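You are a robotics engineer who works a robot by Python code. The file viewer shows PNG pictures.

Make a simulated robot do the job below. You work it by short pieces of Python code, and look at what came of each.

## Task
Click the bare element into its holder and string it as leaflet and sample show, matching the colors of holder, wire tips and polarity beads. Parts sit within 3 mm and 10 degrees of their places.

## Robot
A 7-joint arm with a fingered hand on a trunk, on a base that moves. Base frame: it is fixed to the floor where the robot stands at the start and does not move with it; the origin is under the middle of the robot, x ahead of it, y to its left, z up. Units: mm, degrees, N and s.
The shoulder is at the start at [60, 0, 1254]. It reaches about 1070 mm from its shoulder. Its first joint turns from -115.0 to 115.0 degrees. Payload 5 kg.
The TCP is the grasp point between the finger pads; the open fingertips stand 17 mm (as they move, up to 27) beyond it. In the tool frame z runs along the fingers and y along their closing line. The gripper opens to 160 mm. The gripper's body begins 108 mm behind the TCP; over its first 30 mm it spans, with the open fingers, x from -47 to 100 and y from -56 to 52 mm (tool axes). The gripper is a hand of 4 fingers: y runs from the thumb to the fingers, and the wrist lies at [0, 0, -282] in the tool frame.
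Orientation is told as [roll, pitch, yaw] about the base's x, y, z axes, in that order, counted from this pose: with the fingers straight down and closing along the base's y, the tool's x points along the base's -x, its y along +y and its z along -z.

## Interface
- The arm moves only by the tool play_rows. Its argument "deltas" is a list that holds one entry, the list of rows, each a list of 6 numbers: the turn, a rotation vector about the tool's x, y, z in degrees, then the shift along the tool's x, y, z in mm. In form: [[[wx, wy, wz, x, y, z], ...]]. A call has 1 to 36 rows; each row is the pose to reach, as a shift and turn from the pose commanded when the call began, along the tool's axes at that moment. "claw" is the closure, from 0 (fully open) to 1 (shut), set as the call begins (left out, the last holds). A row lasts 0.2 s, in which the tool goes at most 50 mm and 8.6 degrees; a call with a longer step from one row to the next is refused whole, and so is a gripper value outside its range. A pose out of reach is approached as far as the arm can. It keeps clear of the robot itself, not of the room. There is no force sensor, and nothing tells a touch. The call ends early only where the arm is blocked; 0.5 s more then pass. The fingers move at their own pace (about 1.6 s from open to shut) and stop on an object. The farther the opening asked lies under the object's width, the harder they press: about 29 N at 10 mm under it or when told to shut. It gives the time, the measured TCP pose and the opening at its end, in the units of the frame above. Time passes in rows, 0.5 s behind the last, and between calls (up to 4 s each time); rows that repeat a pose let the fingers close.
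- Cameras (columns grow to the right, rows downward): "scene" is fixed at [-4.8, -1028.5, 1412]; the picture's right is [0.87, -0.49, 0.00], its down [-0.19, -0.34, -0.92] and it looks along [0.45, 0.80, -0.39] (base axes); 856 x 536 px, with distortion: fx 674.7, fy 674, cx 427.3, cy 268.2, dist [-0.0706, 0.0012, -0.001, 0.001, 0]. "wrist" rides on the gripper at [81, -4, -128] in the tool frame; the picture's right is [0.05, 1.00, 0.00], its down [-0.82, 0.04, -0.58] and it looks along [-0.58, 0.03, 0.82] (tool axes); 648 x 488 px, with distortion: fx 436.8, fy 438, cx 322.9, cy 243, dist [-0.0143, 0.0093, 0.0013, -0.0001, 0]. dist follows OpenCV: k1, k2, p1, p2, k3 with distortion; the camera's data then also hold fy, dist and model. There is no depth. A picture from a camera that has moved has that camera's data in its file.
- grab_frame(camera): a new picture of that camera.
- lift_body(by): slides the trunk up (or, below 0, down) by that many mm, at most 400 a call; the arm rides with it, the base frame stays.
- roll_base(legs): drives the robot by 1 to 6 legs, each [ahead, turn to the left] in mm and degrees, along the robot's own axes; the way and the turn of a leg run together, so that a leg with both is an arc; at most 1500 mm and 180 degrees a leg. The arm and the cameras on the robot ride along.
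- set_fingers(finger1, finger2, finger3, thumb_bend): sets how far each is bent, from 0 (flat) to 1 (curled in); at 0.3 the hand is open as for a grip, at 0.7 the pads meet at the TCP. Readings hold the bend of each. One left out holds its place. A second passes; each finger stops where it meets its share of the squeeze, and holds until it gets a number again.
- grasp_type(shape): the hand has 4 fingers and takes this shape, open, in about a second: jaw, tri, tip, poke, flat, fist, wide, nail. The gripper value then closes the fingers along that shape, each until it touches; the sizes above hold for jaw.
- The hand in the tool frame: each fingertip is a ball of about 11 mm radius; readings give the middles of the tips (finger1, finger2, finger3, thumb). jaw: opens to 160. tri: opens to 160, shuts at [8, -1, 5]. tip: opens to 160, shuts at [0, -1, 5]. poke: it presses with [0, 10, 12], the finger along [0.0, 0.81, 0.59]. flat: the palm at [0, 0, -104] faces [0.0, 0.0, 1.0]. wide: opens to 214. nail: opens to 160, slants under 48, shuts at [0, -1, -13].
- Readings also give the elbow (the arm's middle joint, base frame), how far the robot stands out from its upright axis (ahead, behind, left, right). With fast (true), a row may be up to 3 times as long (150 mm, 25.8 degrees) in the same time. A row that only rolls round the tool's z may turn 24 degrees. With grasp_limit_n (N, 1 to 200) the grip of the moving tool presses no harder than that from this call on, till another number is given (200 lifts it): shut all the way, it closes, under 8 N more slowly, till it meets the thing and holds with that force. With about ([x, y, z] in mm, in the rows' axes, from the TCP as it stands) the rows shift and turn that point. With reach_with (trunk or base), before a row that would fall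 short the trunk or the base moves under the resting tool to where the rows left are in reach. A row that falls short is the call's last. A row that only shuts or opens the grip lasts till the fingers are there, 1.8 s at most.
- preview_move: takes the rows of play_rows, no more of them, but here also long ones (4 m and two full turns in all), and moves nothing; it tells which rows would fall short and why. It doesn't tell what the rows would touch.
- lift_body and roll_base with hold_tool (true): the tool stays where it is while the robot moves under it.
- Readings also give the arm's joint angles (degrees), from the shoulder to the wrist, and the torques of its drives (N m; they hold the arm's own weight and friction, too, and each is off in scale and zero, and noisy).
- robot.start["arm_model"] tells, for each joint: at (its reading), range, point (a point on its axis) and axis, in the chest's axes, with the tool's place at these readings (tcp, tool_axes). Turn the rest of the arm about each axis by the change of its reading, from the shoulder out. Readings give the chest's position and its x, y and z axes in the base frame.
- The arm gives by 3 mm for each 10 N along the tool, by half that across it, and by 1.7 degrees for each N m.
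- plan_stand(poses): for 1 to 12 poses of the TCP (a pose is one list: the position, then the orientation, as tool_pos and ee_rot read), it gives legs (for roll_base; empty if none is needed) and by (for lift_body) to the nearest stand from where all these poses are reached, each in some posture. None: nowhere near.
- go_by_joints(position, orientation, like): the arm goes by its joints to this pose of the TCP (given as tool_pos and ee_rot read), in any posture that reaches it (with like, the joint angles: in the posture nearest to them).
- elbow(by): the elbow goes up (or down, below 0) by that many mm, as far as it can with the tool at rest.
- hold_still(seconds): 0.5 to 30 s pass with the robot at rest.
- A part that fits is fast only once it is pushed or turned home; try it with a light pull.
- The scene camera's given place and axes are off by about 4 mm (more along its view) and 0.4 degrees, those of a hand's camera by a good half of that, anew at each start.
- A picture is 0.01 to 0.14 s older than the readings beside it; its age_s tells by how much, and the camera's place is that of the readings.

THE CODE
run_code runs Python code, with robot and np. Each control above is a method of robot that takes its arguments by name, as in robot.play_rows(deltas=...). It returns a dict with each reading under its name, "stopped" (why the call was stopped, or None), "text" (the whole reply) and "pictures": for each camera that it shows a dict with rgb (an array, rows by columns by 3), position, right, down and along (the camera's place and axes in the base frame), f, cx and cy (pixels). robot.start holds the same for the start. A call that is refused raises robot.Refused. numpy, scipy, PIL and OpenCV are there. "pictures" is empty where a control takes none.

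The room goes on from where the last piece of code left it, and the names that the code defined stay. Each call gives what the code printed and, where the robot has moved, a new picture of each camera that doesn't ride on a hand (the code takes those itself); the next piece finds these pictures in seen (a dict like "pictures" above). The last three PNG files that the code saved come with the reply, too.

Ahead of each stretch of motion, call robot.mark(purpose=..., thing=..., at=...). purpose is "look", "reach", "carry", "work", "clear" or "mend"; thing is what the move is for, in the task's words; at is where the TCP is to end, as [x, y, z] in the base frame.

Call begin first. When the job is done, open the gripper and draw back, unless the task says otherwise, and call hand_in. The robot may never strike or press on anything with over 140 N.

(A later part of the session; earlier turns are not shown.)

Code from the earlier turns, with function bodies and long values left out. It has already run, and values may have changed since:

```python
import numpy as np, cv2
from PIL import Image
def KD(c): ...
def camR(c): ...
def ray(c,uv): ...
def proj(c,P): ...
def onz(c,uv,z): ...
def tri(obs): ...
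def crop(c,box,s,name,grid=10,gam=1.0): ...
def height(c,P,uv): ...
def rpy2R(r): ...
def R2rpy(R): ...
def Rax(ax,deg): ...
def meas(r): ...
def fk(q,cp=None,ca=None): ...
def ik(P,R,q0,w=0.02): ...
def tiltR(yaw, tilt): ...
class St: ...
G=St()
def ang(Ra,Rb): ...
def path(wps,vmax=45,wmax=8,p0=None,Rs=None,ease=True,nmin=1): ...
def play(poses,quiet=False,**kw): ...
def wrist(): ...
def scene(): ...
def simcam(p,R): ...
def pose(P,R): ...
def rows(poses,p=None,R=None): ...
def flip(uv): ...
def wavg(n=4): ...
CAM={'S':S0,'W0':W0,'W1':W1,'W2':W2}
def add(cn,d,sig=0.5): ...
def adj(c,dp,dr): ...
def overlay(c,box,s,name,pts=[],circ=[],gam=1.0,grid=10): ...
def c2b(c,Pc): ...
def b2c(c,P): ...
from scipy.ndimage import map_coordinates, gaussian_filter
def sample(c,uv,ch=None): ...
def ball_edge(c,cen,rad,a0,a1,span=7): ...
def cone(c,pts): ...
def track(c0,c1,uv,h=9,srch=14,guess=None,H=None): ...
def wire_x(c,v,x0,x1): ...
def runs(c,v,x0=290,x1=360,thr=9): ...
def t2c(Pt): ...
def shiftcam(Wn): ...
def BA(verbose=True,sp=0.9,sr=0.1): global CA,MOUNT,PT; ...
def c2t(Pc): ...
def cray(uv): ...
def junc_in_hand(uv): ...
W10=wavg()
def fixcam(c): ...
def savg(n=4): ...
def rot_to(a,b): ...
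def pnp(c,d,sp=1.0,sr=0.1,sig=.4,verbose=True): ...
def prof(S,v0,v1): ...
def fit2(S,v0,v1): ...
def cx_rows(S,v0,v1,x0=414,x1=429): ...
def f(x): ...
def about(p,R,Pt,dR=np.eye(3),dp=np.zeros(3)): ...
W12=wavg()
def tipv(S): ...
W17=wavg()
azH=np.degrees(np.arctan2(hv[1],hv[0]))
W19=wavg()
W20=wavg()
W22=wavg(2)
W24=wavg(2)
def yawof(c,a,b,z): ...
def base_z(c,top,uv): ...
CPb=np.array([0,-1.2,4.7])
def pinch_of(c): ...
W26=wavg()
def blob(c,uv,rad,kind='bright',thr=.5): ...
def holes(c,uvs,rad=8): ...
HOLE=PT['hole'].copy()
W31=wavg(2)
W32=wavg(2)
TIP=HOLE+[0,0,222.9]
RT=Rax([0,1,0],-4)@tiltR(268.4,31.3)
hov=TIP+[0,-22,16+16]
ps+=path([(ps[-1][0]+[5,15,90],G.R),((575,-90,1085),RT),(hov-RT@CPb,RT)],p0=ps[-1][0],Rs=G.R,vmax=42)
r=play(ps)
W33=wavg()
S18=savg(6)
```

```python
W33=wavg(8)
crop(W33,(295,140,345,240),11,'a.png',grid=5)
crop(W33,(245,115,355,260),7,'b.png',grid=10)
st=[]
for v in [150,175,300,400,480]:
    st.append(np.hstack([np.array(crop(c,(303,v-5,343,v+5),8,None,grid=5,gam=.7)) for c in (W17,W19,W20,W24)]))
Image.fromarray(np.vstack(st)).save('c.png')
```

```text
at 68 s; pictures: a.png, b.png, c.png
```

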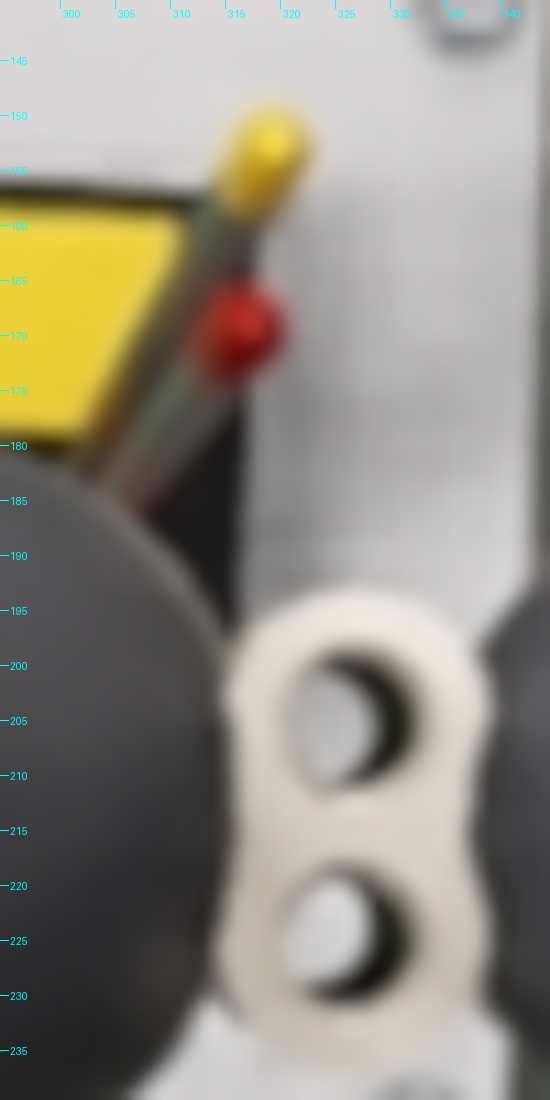

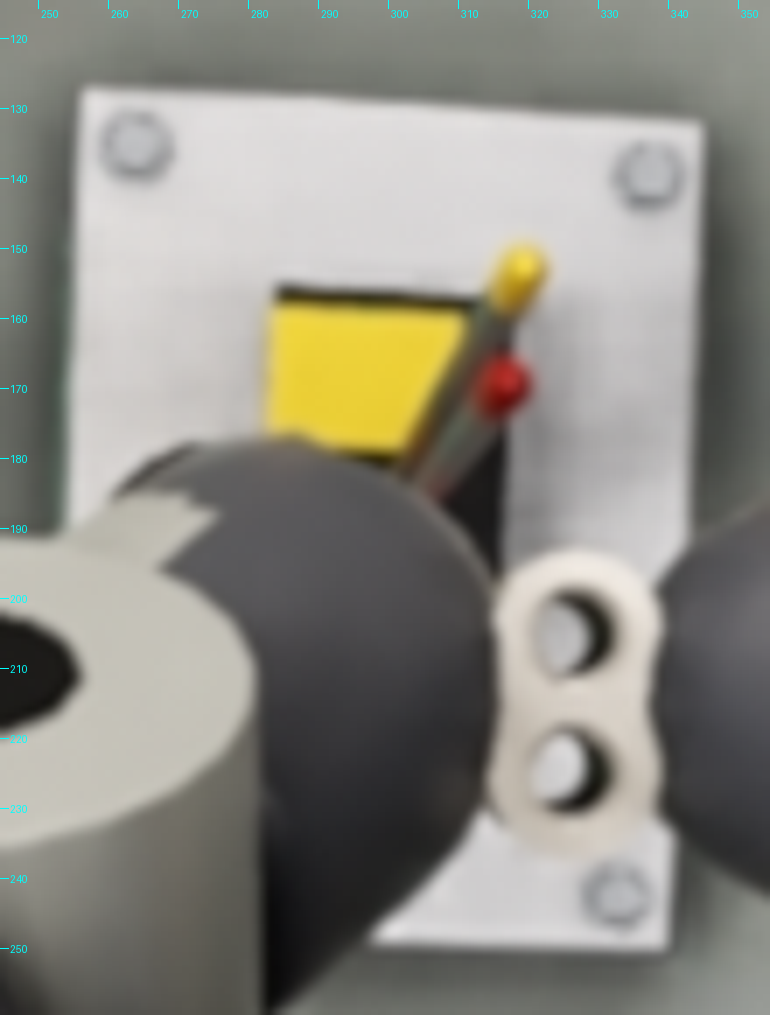

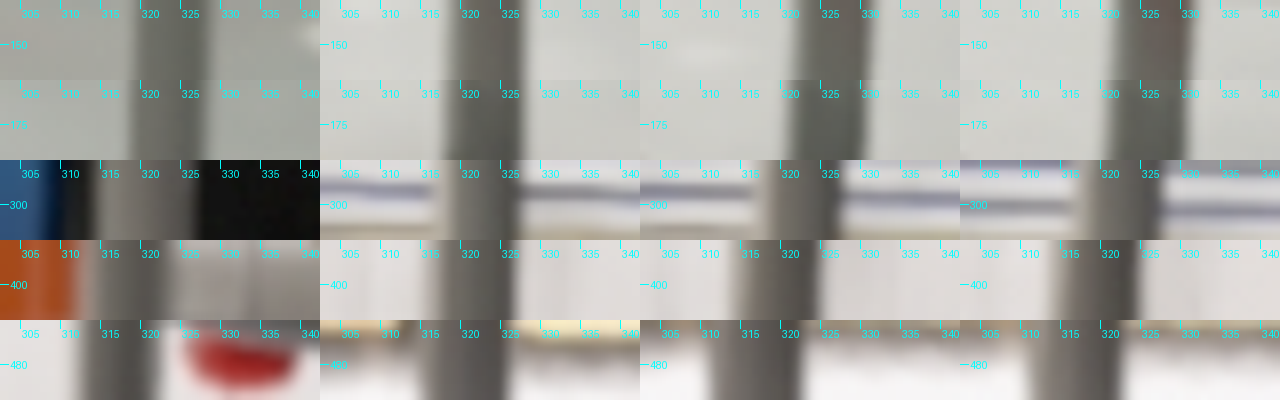

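```python
def edges(c,v,x0,x1,h=4,slope=0):
    xs=np.arange(x0,x1,.05); val=np.mean([sample(c,np.c_[xs+slope*k,np.full_like(xs,v+k)]) for k in range(-h,h+1)],axis=0).mean(1)
    g=np.gradient(gaussian_filter((val/255)**1.0,6)); 
    from scipy.signal import find_peaks
    a=find_peaks(-g,height=.25*abs(g).max())[0]; b=find_peaks(g,height=.25*abs(g).max())[0]
    return xs[a].round(2),xs[b].round(2)
for nm,c in [('W17',W17),('W19',W19),('W20',W20),('W22',W22),('W24',W24)]:
    print(nm,[ (v,)+edges(c,v,303,340,slope=-.03) for v in (150,170,400,482)])
print('W10',[(v,)+edges(W10,v,300,345) for v in (106,482)])
print('W12',[(v,)+edges(W12,v,300,345) for v in (130,145,482)])
c33=pnp(W33,{'hs FL':(264,135.2),'hs BL':(337.2,139.5),'hs FR':None,'hs BR':(332.5,242.3),'screwFL':(217,346),'w1top':(251.3,384),'w2top':(249.3,438.3),'t2top':(333,459.7)}.__class__({'hs FL':(264,135.2),'hs BL':(337.2,139.5),'hs BR':(332.5,242.3),'screwFL':(217,346),'w1top':(251.3,384),'w2top':(249.3,438.3),'t2top':(333,459.7)}))
zt=TIP[2]-1.4
Y,Rr=onz(c33,(319.4,152.8),zt),onz(c33,(316.7,169.0),zt); print(Y,Rr,(Y+Rr)/2-HOLE,yawof(c33,(319.4,152.8),(316.7,169.0),zt),'holder',azH+90)
print('nadir',proj(c33,[c33['position']-[0,0,300]]))
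print(proj(c33,[Y-[0,0,d] for d in (0,12,50,100,150,200)]),proj(c33,[Rr-[0,0,d] for d in (0,12,50,100,150,200)]))
overlay(W33,(295,140,335,195),18,'a.png',pts=list(proj(c33,[P-[0,0,d] for d in (0,12,50,100,150,200) for P in (Y,Rr)])),grid=5,gam=.7)
```

```text
W17 [(150, array([319.4]), array([328.75])), (170, array([318.7]), array([328.4])), (400, array([308.05, 314.8 , 333.15]), array([305.85, 311.95, 323.9 ])), (482, array([312.4, 326.3]), array([322.65, 339.25]))]
W19 [(150, array([318.55]), array([328.15])), (170, array([318.]), array([328.1])), (400, array([315.75, 317.45]), array([327.05])), (482, array([315.2]), array([326.2]))]
W20 [(150, array([321.75]), array([331.45])), (170, array([321.05]), array([331.05])), (400, array([313.75]), array([325.1])), (482, array([311.15]), array([322.95]))]
W22 [(150, array([321.]), array([330.55])), (170, array([320.4]), array([330.2])), (400, array([313.85, 315.3 ]), array([325.])), (482, array([311.25]), array([323.05]))]
W24 [(150, array([321.6]), array([331.55])), (170, array([321.]), array([331.1])), (400, array([313.75]), array([325.1])), (482, array([311.]), array([322.9]))]
W10 [(106, array([316.15, 326.65]), array([318.8 , 328.95])), (482, array([311.65, 314.95, 331.8 ]), array([308.35, 325.95, 328.7 ]))]
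W12 [(130, array([315.65, 328.35]), array([318.15, 330.55, 337.05])), (145, array([315.4 , 328.35]), array([318.1 , 330.55, 337.05])), (482, array([310.8 , 314.15, 330.5 , 333.9 ]), array([307.95, 316.9 , 327.65, 344.5 ]))]
pnp [-0.09  0.25  0.78  0.02  0.06 -0.12] [ 0.1 -0.2  0.3 -0.   0.8  0.3 -1.   1.2 -0.1  0.  -0.6  0.   0.3 -1.8]
[ 587.7    52.52 1059.24] [ 586.62   45.63 1059.24] [ -0.44  -0.16 221.5 ] (np.float64(-8.9), np.float64(6.97)) holder -1.5789823774554748
nadir [[283.5  212.03]]
[[319.4  152.8 ]
 [317.25 156.35]
 [311.86 165.23]
 [306.94 173.34]
 [303.47 179.06]
 [300.9  183.31]] [[316.7  169.  ]
 [314.71 171.57]
 [309.74 178.02]
 [305.19 183.91]
 [301.99 188.06]
 [299.61 191.15]]
at 68 s; pictures: a.png
```

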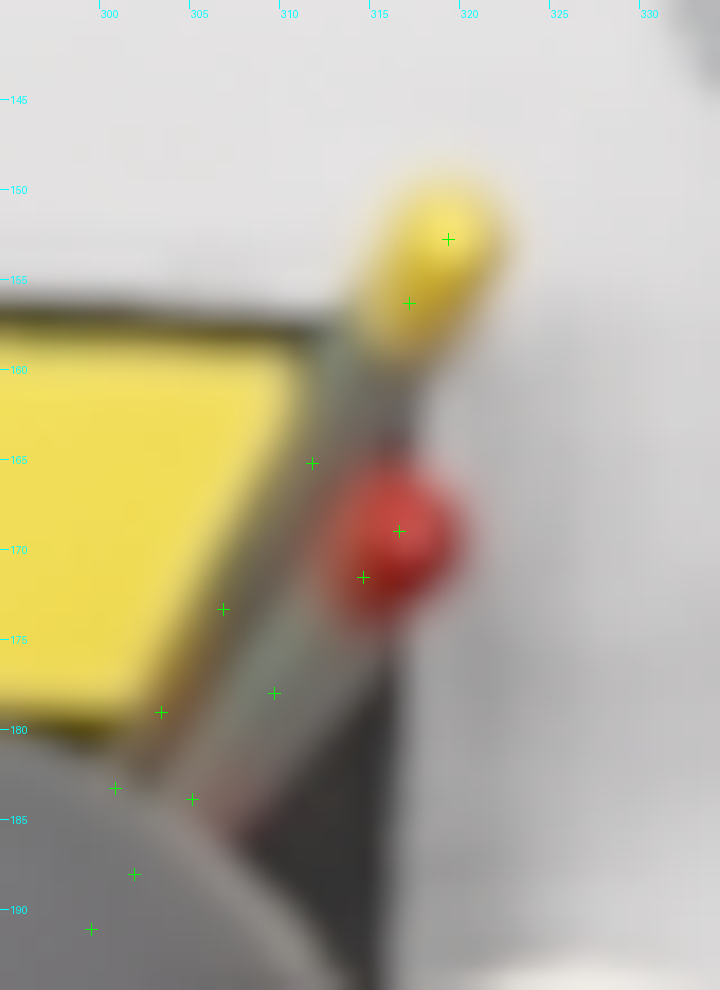

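```python
PARK=np.array([500,-60,801.5])
robot.mark(purpose='mend',thing='white bead',at=[501,-62,822])
RP=Rax([0,1,0],-0.6)@tiltR(268.4,31.3)
g=PARK+[0,0,15+2.6]
ps=path([(np.array([545,-30,1040.])-RP@CPb,RP),(g+[0,0,60]-RP@CPb,RP),(g+[0,0,8]-RP@CPb,RP)],vmax=45)
print(len(ps),robot.preview_move(deltas=[rows(ps)])['text'])
r=play(ps); print(r['fingertips'],r['bend'],r['joint torques'])
W34=wavg(); crop(W34,(0,0,648,488),2,'a.png',grid=50)
S19=savg(4); crop(S19,(370,290,480,370),10,'b.png')
```

```text
9 every row is in reach
fingertips at the last pose, as now bent (base frame): [[611.0, -42.0, 850.0], [513.0, -60.0, 825.0], [610.0, -93.0, 819.0], [485.0, -60.0, 827.0]]
t 70.8 pos [499.5 -61.3 831.7] err [-1.59  1.17  0.57] rot err [-0.01  0.26  0.09] w 5.3 q [77.2, 81.5, 58.6, 113.7, -71.8, 49.7, -0.2] stop None
[[29.9, 109.8, -2.3], [-0.1, 13.2, 5.5], [-30.5, 108.7, -2.5], [0.0, -14.8, 3.4]] [0.15, 0.69, 0.16, 0.68] [0.07, -12.51, 12.04, 0.22, 0.87, 0.23, 0.06]
at 71 s; pictures: scene, a.png, b.png
```

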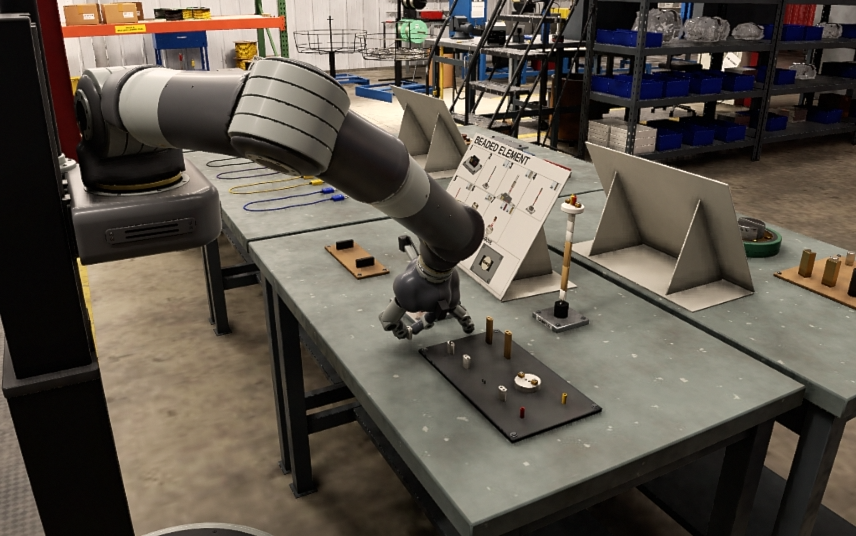

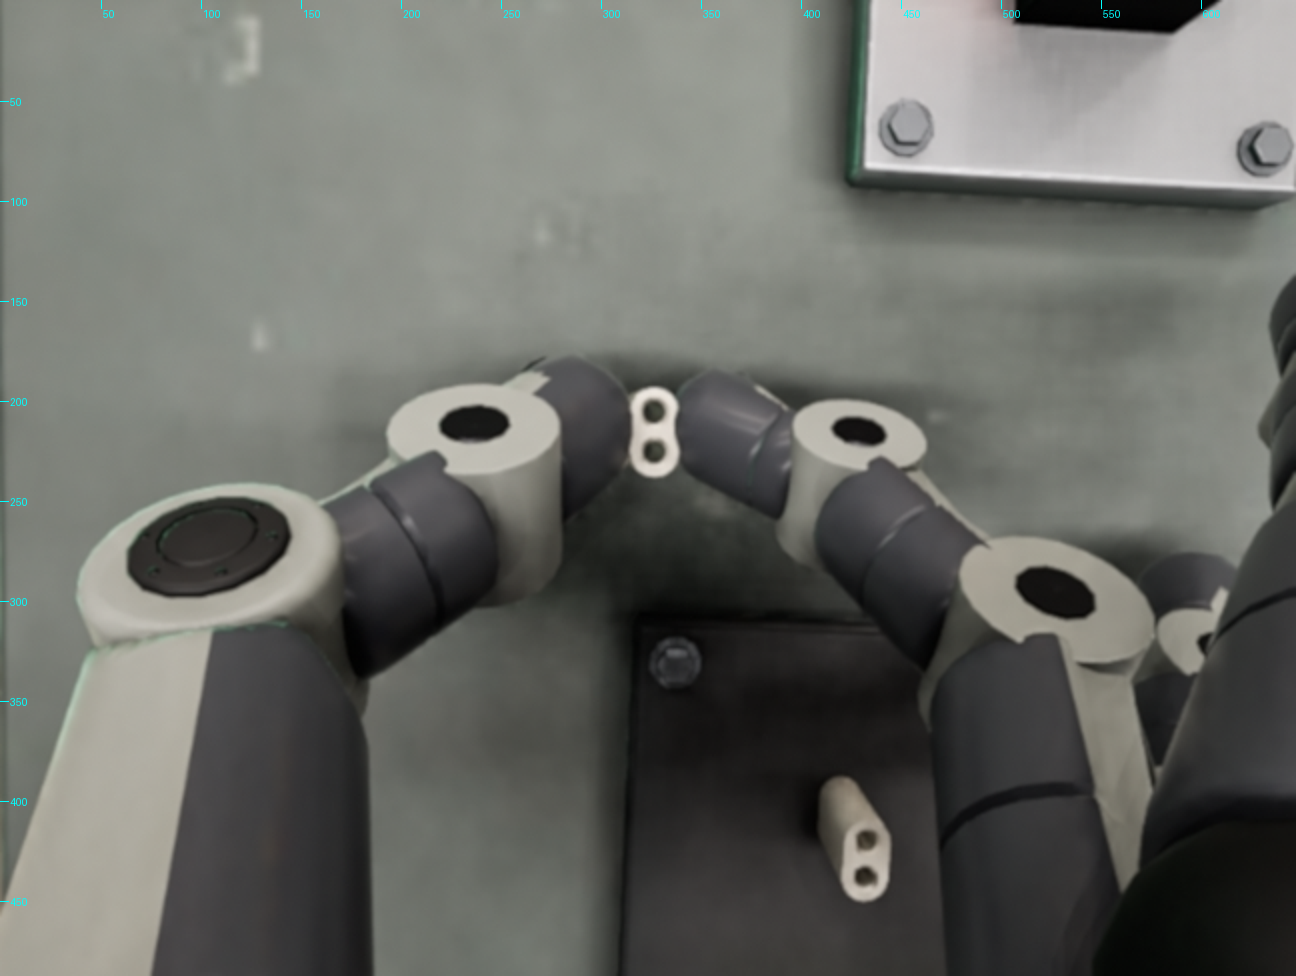

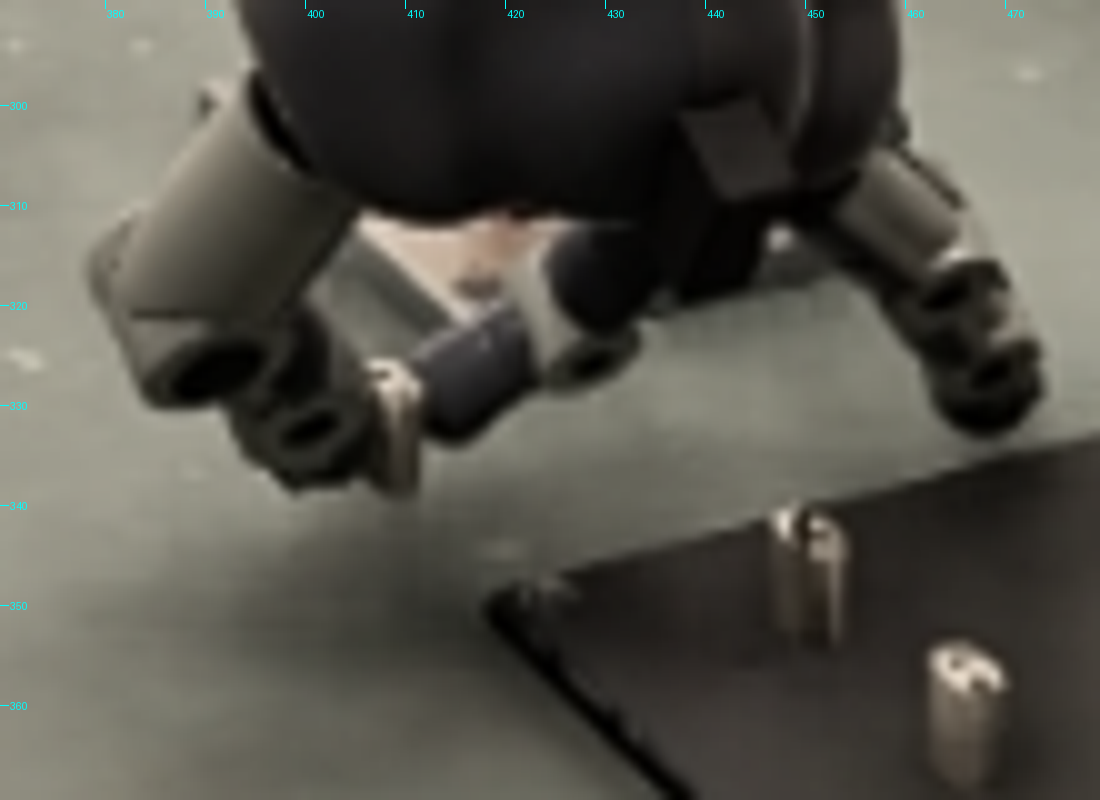

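```python
CAM['W34']=W34; add('W34',{'hs FR':(454.3,62.5),'hs BR':(635.5,72.5),'pFR':(431.7,83.7),'screwFL':(337.5,332),'w1top':(433,429)},.7)
BA(); HOLE=PT['hole'].copy(); c=CA['W34']
print('pinch',pinch_of(c),'cmd',G.p+G.R@CPb, {k:PT[k] for k in ['pFR','w1top','cornerA','hole','t2top']})
print(base_z(c,np.array([*PT['pFR'][:2],PT['pFR'][2]]),(424,91)))
bt=c2b(c,cray((326.5,215))*153.2); print('bead top',bt, 'scene',proj(CA['S'],[bt,bt-[0,0,20]]))
```

```text
mount [-0.98  0.44 -3.02  0.05 -0.04  0.1 ] cost 32.62019860257339
S [ 1.48 -3.73  1.16  0.26 -0.05  0.07] rms 0.29 []
W0 [-0.    0.21  0.09  0.01 -0.02  0.03] rms 0.23 []
W1 [ 0.59  1.01  0.17 -0.   -0.04 -0.04] rms 0.29 []
W2 [-0.05  0.37  0.89  0.    0.02  0.  ] rms 0.27 []
W3 [ 1.08  0.07 -0.77 -0.03 -0.04  0.01] rms 0.22 []
W4 [-0.57  0.55  0.52  0.06  0.01  0.02] rms 0.13 []
W17 [-0.33 -0.92 -0.23  0.   -0.02  0.05] rms 0.17 []
W11 [-1.21 -0.77 -0.54 -0.04 -0.01  0.04] rms 0.31 []
W25 [-0.34 -0.1  -0.3  -0.    0.02  0.01] rms 0.07 []
W26 [ 0.53  0.17 -0.41  0.02 -0.01 -0.05] rms 0.08 []
W34 [ 0.21 -0.42  0.55 -0.   -0.01 -0.04] rms 0.29 []
pinch [499.35 -60.15 826.94] cmd [500.  -60.  827.1] {'pFR': array([542.18,  -8.39, 810.96]), 'w1top': array([ 542.3 , -140.1 ,  827.95]), 'cornerA': array([ 492.03, -396.41,  807.1 ]), 'hole': array([587.49,  49.31, 837.42]), 't2top': array([ 620.58, -201.44,  856.67])}
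(np.float64(800.1635587114971), np.float64(0.5977117208124878))
bead top [500.6  -60.57 832.18] scene [[408.73 327.55]
 [408.87 337.15]]
at 71 s; pictures: none, as the robot has not moved
```

```python
r=play([(G.p-[0,0,d],G.R) for d in (5,9,11)]); print(r['joint torques'])
W35=wavg(2)
r=play([(G.p,G.R)],claw=0.86,grasp_limit_n=8)
W36=wavg(2); pPark=G.p.copy()
Image.fromarray(np.hstack([np.array(crop(c,(285,175,365,250),5,None,grid=10)) for c in (W34,W35,W36)])).save('a.png')
```

```text
t 71.9 pos [500.2 -61.8 820.8] err [-0.89  0.67  0.67] rot err [-0.12 -0.34  0.33] w 5.8 q [76.7, 82.4, 57.6, 113.1, -72.3, 48.5, -0.5] stop None
[1.14, -13.02, 10.85, -0.21, 0.51, 0.4, 0.4]
t 73.4 pos [500.3 -61.6 820. ] err [-0.79  0.87 -0.13] rot err [-0.11  0.35  0.14] w 23.1 q [76.5, 82.5, 57.5, 112.7, -72.1, 49.0, -0.5] stop None
at 73 s; pictures: scene, a.png
```

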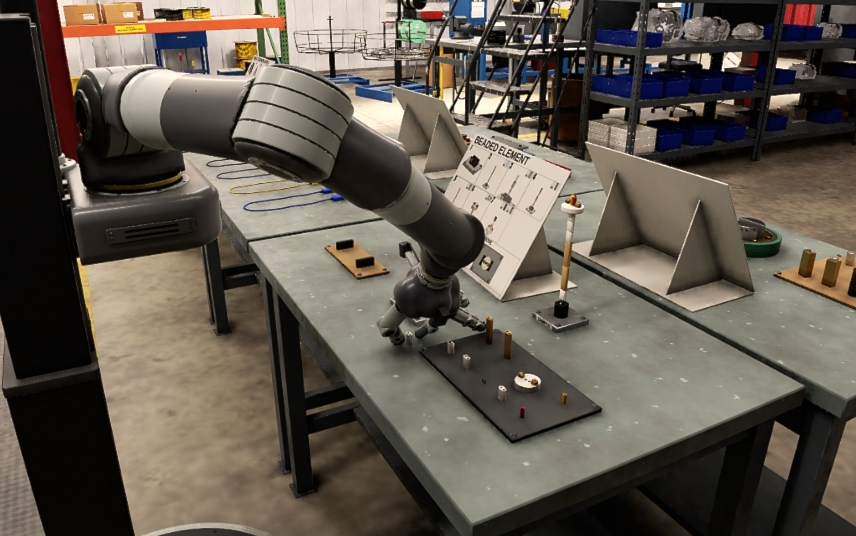

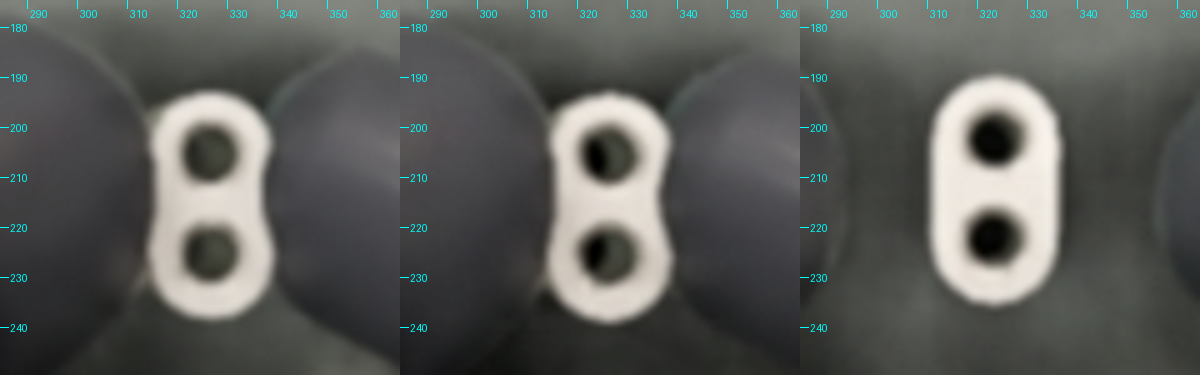

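```python
robot.mark(purpose='mend',thing='bare element in holder',at=[588,47,1048])
TIP=HOLE+[0,0,222.9]
RW=tiltR(270-8.2,31.3)
g=TIP+[1.2,0,-18+2]
ps=path([(G.p+[0,0,30],G.R),(np.array([560,-35,1000.])-RW@CPb,RW),(g+[-3,-24,3]-RW@CPb,RW),(g-RW@CPb,RW)],vmax=40)
print(len(ps),robot.preview_move(deltas=[rows(ps)])['text'])
r=play(ps)
W37=wavg(); crop(W37,(0,0,648,488),2,'a.png',grid=50); crop(W37,(280,170,370,260),10,'b.png',grid=5)
```

```text
10 every row is in reach
fingertips at the last pose, as now bent (base frame): [[714.0, 47.0, 1076.0], [611.0, 47.0, 1042.0], [711.0, -6.0, 1047.0], [566.0, 52.0, 1044.0]]
t 75.9 pos [ 585.7   48.2 1048. ] err [-3.83  1.48 -0.34] rot err [ 0.  -0.   0.3] w 23.1 q [68.0, 65.3, 79.8, 114.2, -60.1, 57.4, 19.8] stop None
at 76 s; pictures: scene, a.png, b.png
```

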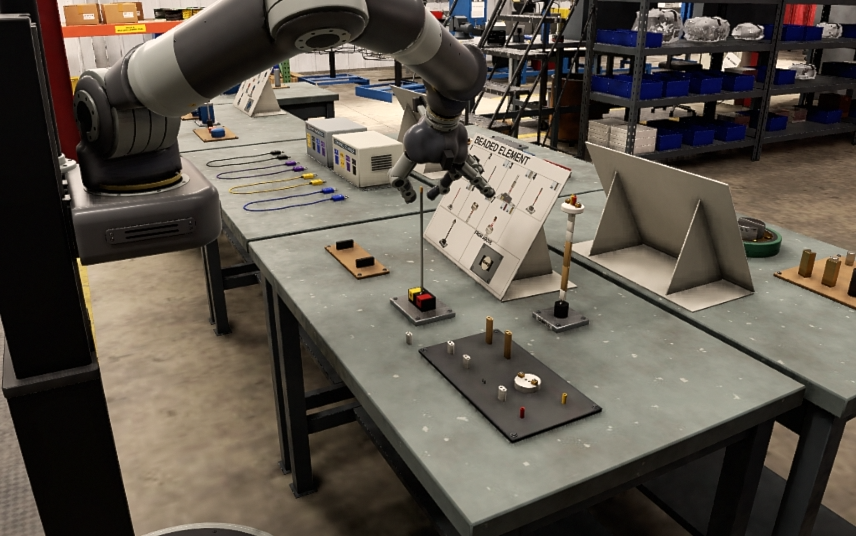

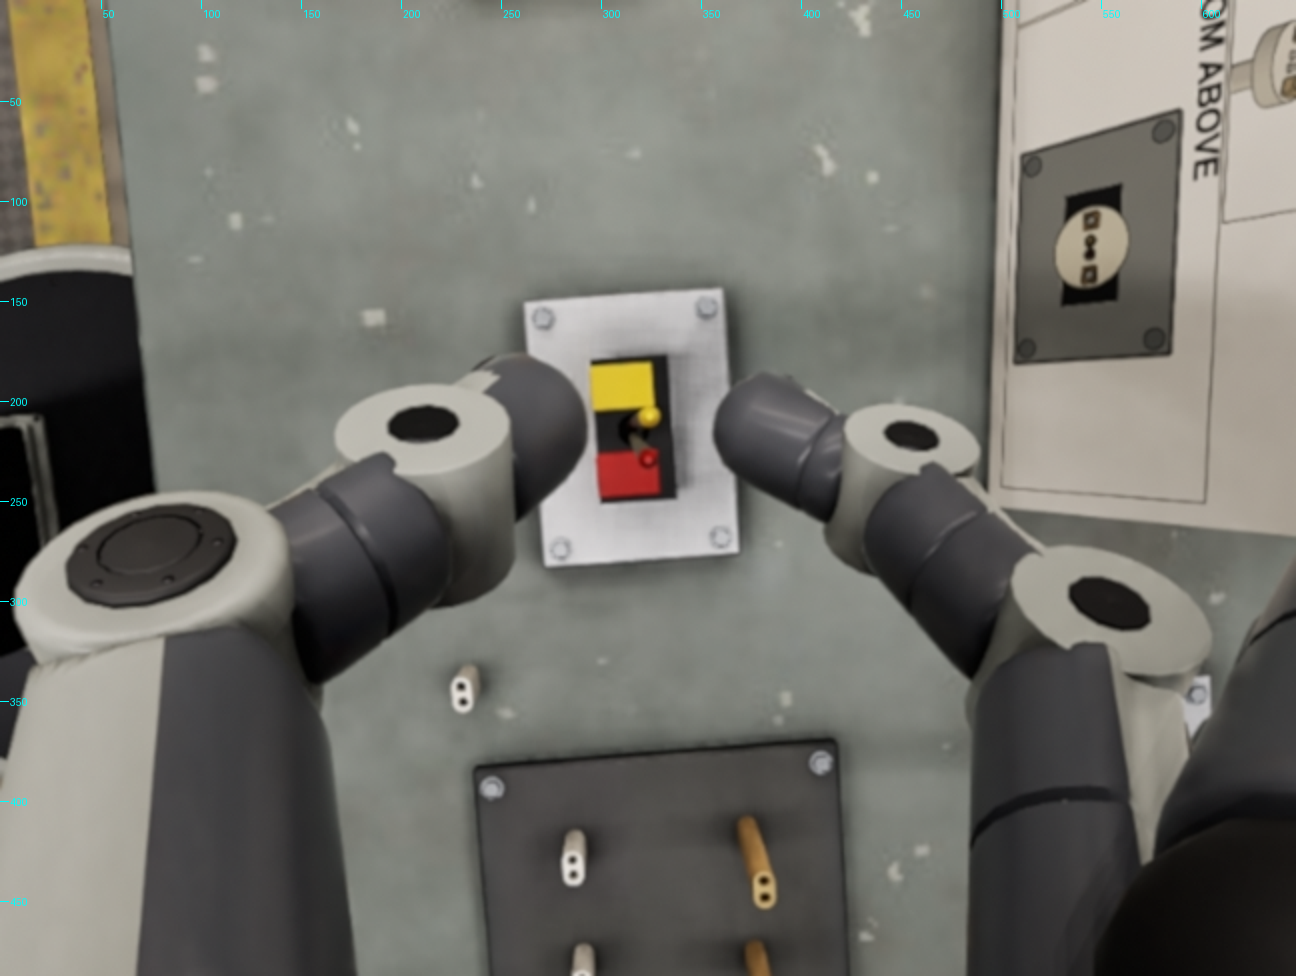

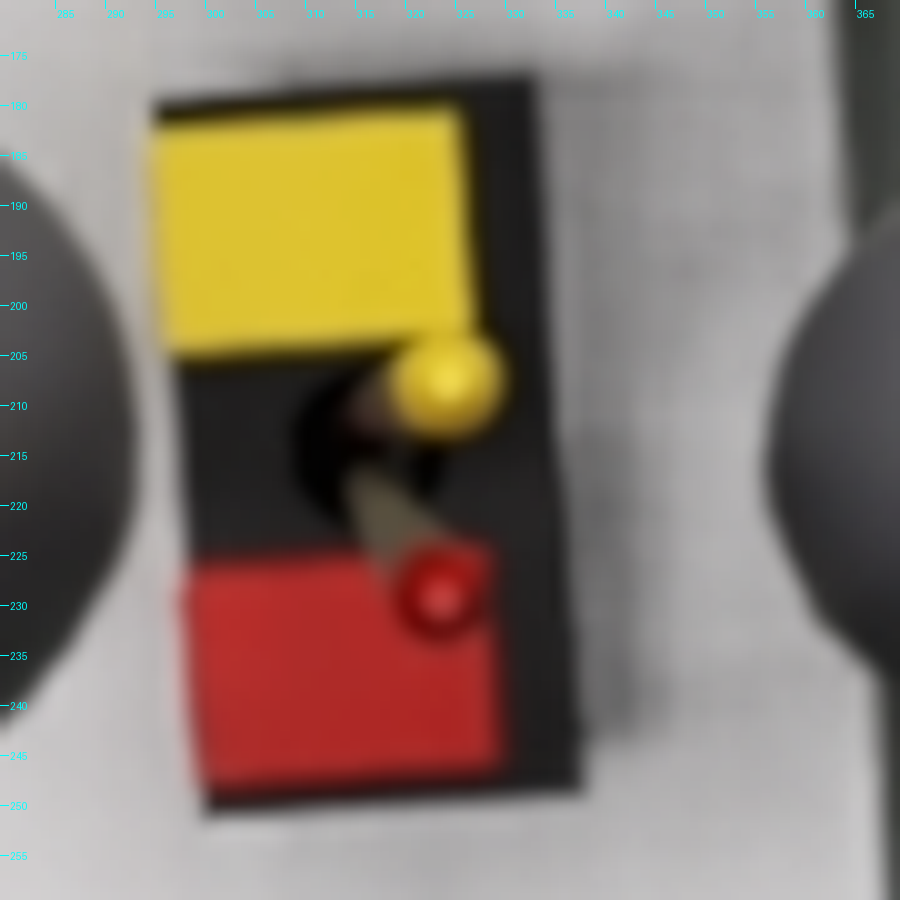

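```python
r=play([(G.p+[-0.5,-1.5,0],G.R)],claw=0.92)
r=play([(G.p,G.R)],claw=1.0,grasp_limit_n=22); print(r['fingertips'],r['joint torques'])
W38=wavg(2); Sa=savg(3)
ps=[(G.p+[0,0,d],G.R) for d in (3,6,8)]
a=about(ps[-1][0],G.R,CPb,Rax([0,0,1],6.4),np.array([0,0,-1.]))
r=play(ps); print(r['joint torques']); W39=wavg(2); Sb=savg(3)
Image.fromarray(np.hstack([np.array(crop(c,(290,170,360,260),7,None,grid=10)) for c in (W38,W39)])).save('a.png')
Image.fromarray(np.hstack([np.array(crop(c,(405,175,440,305),8,None,grid=10)) for c in (Sa,Sb)])).save('b.png')
```

```text
t 76.7 pos [ 588.2   46.5 1046.6] err [-0.83  1.28 -1.74] rot err [-0.1   0.01  0.3 ] w 14.6 q [68.2, 65.4, 79.7, 114.0, -60.0, 57.5, 19.4] stop None
t 78.0 pos [ 587.5   46.4 1046.8] err [-1.53  1.18 -1.54] rot err [-0.1   0.01  0.3 ] w 0.0 q [68.1, 65.4, 79.7, 114.1, -60.1, 57.4, 19.5] stop None
[[29.2, 114.5, -6.3], [-0.4, 6.4, 5.0], [-30.9, 115.2, -6.6], [0.8, -12.0, 3.2]] [0.76, -12.09, 13.78, -4.44, 0.63, -0.29, 0.14]
t 79.5 pos [ 589.4   45.4 1055.1] err [ 0.37  0.18 -1.24] rot err [-0.1   0.01  0.3 ] w 0.0 q [68.4, 64.8, 80.5, 113.8, -59.4, 58.3, 19.0] stop None
[-0.15, -11.98, 13.2, -4.01, 0.79, -0.04, 0.18]
at 80 s; pictures: scene, a.png, b.png
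```

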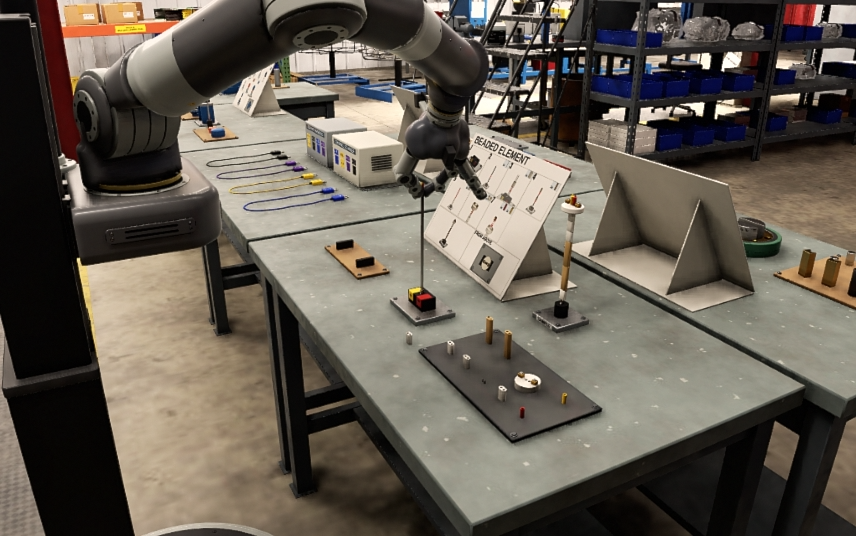

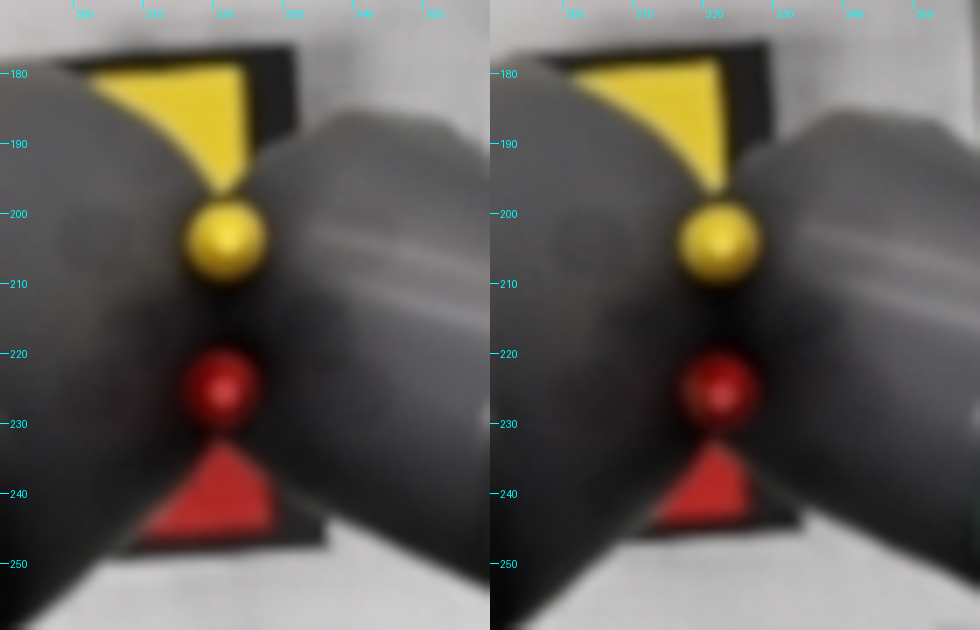

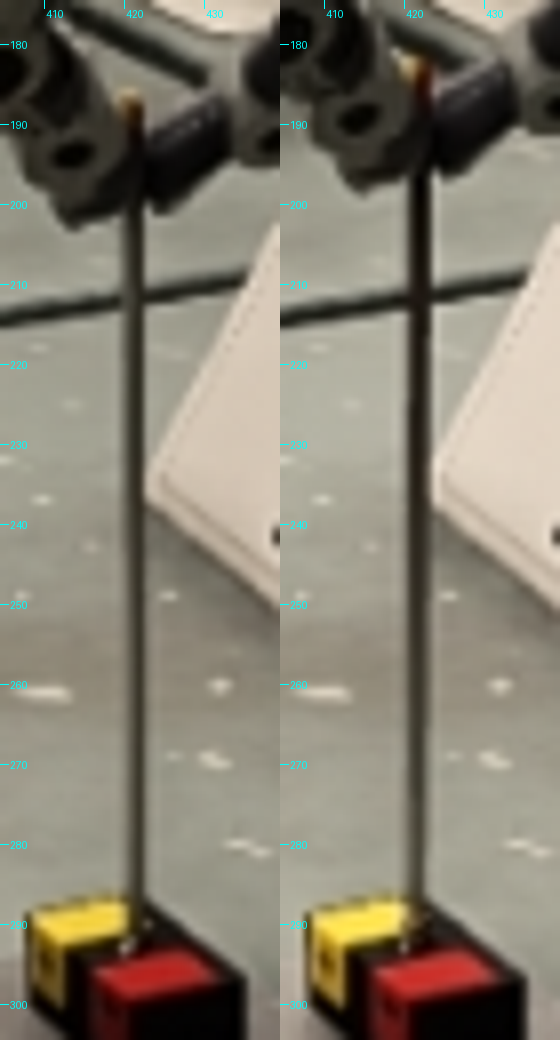

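```python
a=about(G.p,G.R,CPb,Rax([0,0,1],4.0),np.array([-1.5,0.3,-3.]))
r=play([a,(a[0]-[0,0,3],a[1])])
W40=wavg(3); Sa=savg(3)
def tips_px(c,guess,rad=8):
    im=c['rgb'].astype(float); out=[]
    for k,g in enumerate(guess):
        x0,y0=int(round(g[0])),int(round(g[1])); a=im[y0-rad:y0+rad+1,x0-rad:x0+rad+1]
        s=(a[...,1]-a[...,2]) if k==0 else (a[...,0]-a[...,1]); s=np.clip(s-.35*s.max(),0,.3*s.max())
        ys,xs=np.mgrid[y0-rad:y0+rad+1,x0-rad:x0+rad+1]; s=s*((xs-g[0])**2+(ys-g[1])**2<=(rad-1.5)**2)
        out.append([(s*xs).sum()/s.sum(),(s*ys).sum()/s.sum()])
    return np.array(out)
t=tips_px(W40,[(321.7,204),(321.7,225.6)]); c=fixcam(W40); print(t,yawof(c,t[0],t[1],1061),azH+90)
crop(W40,(255,135,375,295),6,'a.png'); crop(Sa,(405,175,440,305),8,'b.png')
```

```text
t 80.4 pos [ 587.2   46.1 1050.4] err [-0.51  0.52  0.06] rot err [-0.   0.  -0.2] w 0.0 q [67.3, 65.8, 79.8, 112.5, -59.6, 60.5, 14.5] stop None
[[321.59 203.64]
 [322.04 225.05]] (np.float64(-0.8), np.float64(6.9)) -1.5789823774554748
at 80 s; pictures: scene, a.png, b.png
```

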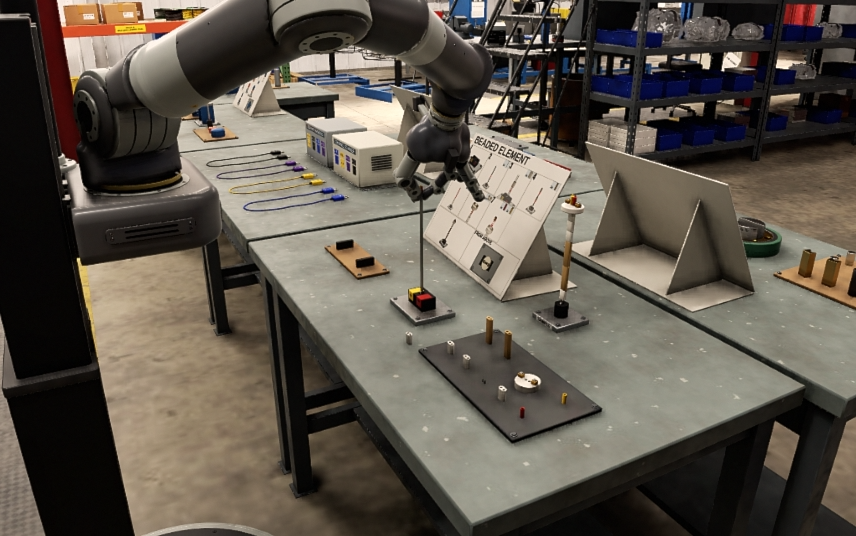

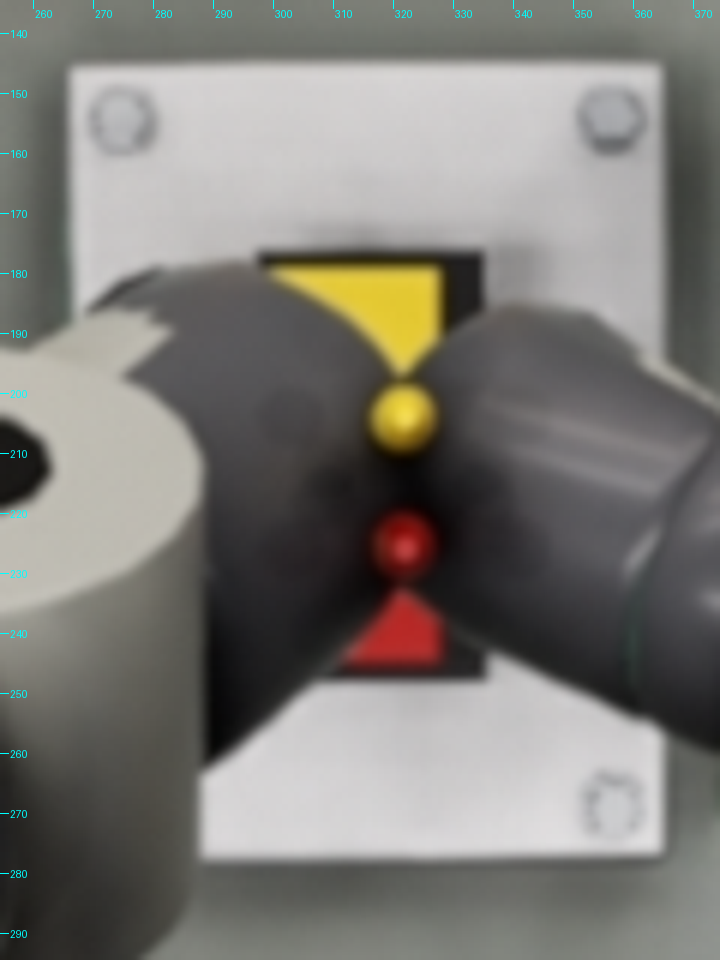

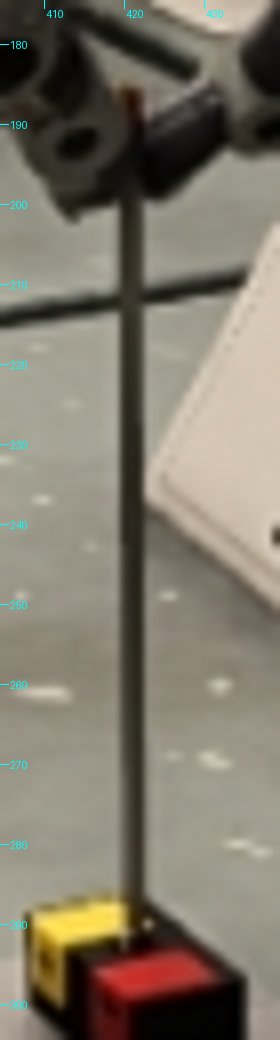

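```python
robot.mark(purpose='work',thing='bare element into holder',at=[588,46,1040])
r=play([(G.p-[0,0,d],G.R) for d in (3,6,9,11,11)]); print(r['joint torques'])
W41=wavg(3); Sa=savg(3)
robot.mark(purpose='clear',thing='bare element',at=[588,46,1045])
r=play([(G.p+[0,0,3],G.R),(G.p+[0,0,5],G.R)],claw=0.86)
W42=wavg(6); Sb=savg(6); print(tipv(Sb))
Image.fromarray(np.hstack([np.array(crop(c,(290,170,360,260),7,None,grid=10)) for c in (W41,W42)])).save('a.png')
Image.fromarray(np.hstack([np.array(crop(c,(405,175,440,305),8,None,grid=10)) for c in (Sa,Sb,S18)])).save('b.png')
```

```text
t 81.6 pos [ 587.    46.1 1043.4] err [-0.71  0.52  4.06] rot err [ 0.09 -0.18 -0.1 ] w 0.4 q [67.0, 66.2, 79.2, 112.3, -59.6, 59.8, 14.3] stop None
[1.45, -10.57, 6.18, -3.65, -1.31, 0.4, 0.12]
t 82.5 pos [ 587.9   44.1 1042.4] err [ 0.19 -1.48 -1.94] rot err [-0.11 -0.08 -0.25] w 14.7 q [67.1, 66.0, 79.0, 112.5, -59.6, 59.8, 14.4] stop None
(np.float64(188.7120315581854), np.float64(420.42011834319527))
at 83 s; pictures: scene, a.png, b.png
```

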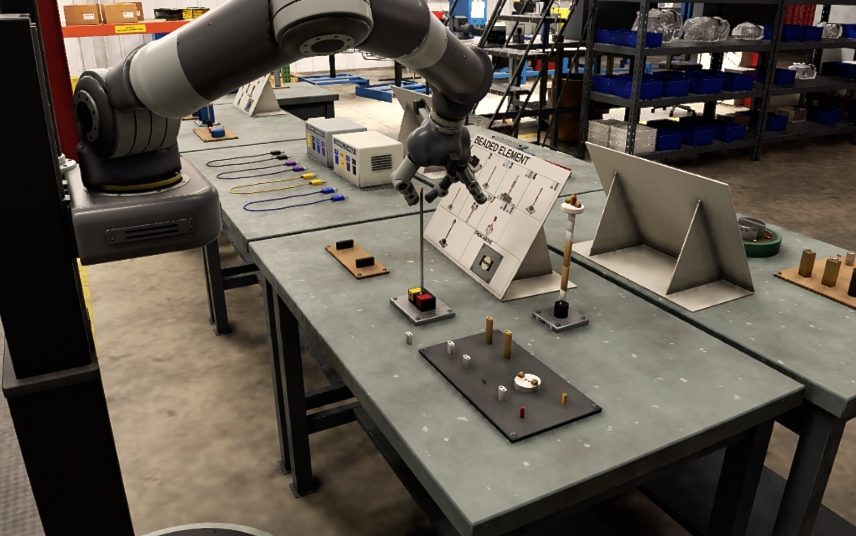

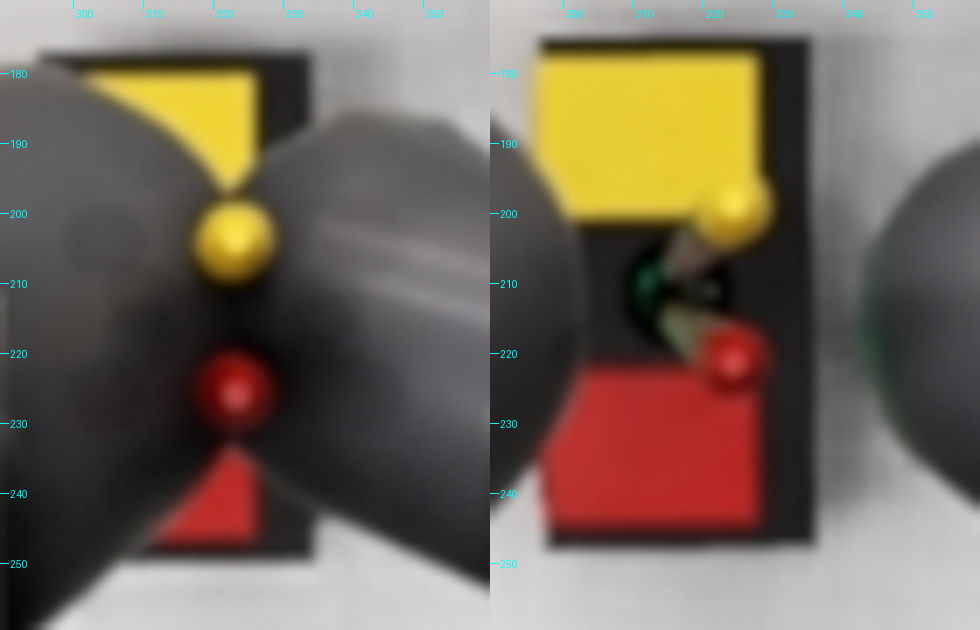

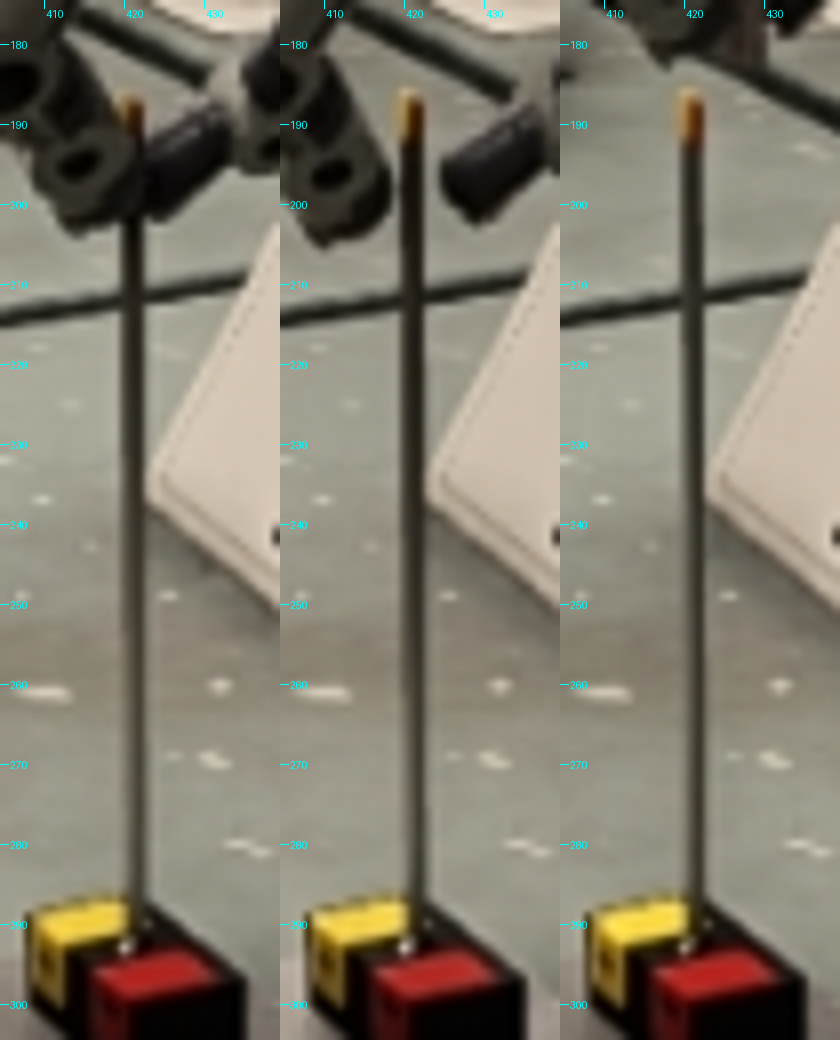

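```python
robot.mark(purpose='reach',thing='white bead',at=[float(x) for x in pPark])
RP=Rax([0,1,0],-0.6)@tiltR(268.4,31.3)
ps=path([(G.p+[0,-25,-2],G.R),(np.array([555,-40,985.]),RP),(pPark+[0,0,50],RP),(pPark+[0,0,-0.5],RP)],vmax=42)
r=play(ps,claw=0.87); print(r['fingertips'])
W43=wavg(3); print(blob(W43,(324,212),(18,28)))
Image.fromarray(np.hstack([np.array(crop(c,(285,175,365,250),6,None,grid=10)) for c in (W36,W43)])).save('a.png')
```

```text
t 84.8 pos [501.5 -61.2 820.2] err [0.41 1.27 0.57] rot err [0.19 0.25 0.09] w 19.5 q [76.5, 82.4, 57.7, 112.7, -71.7, 49.0, -0.6] stop None
[[30.1, 124.3, -14.2], [0.2, 21.1, 7.4], [-28.5, 123.3, -13.3], [0.0, -23.0, 3.9]]
(array([321.58, 216.66]), np.float64(-0.6813178286773207), 1041.56)
at 85 s; pictures: scene, a.png
```

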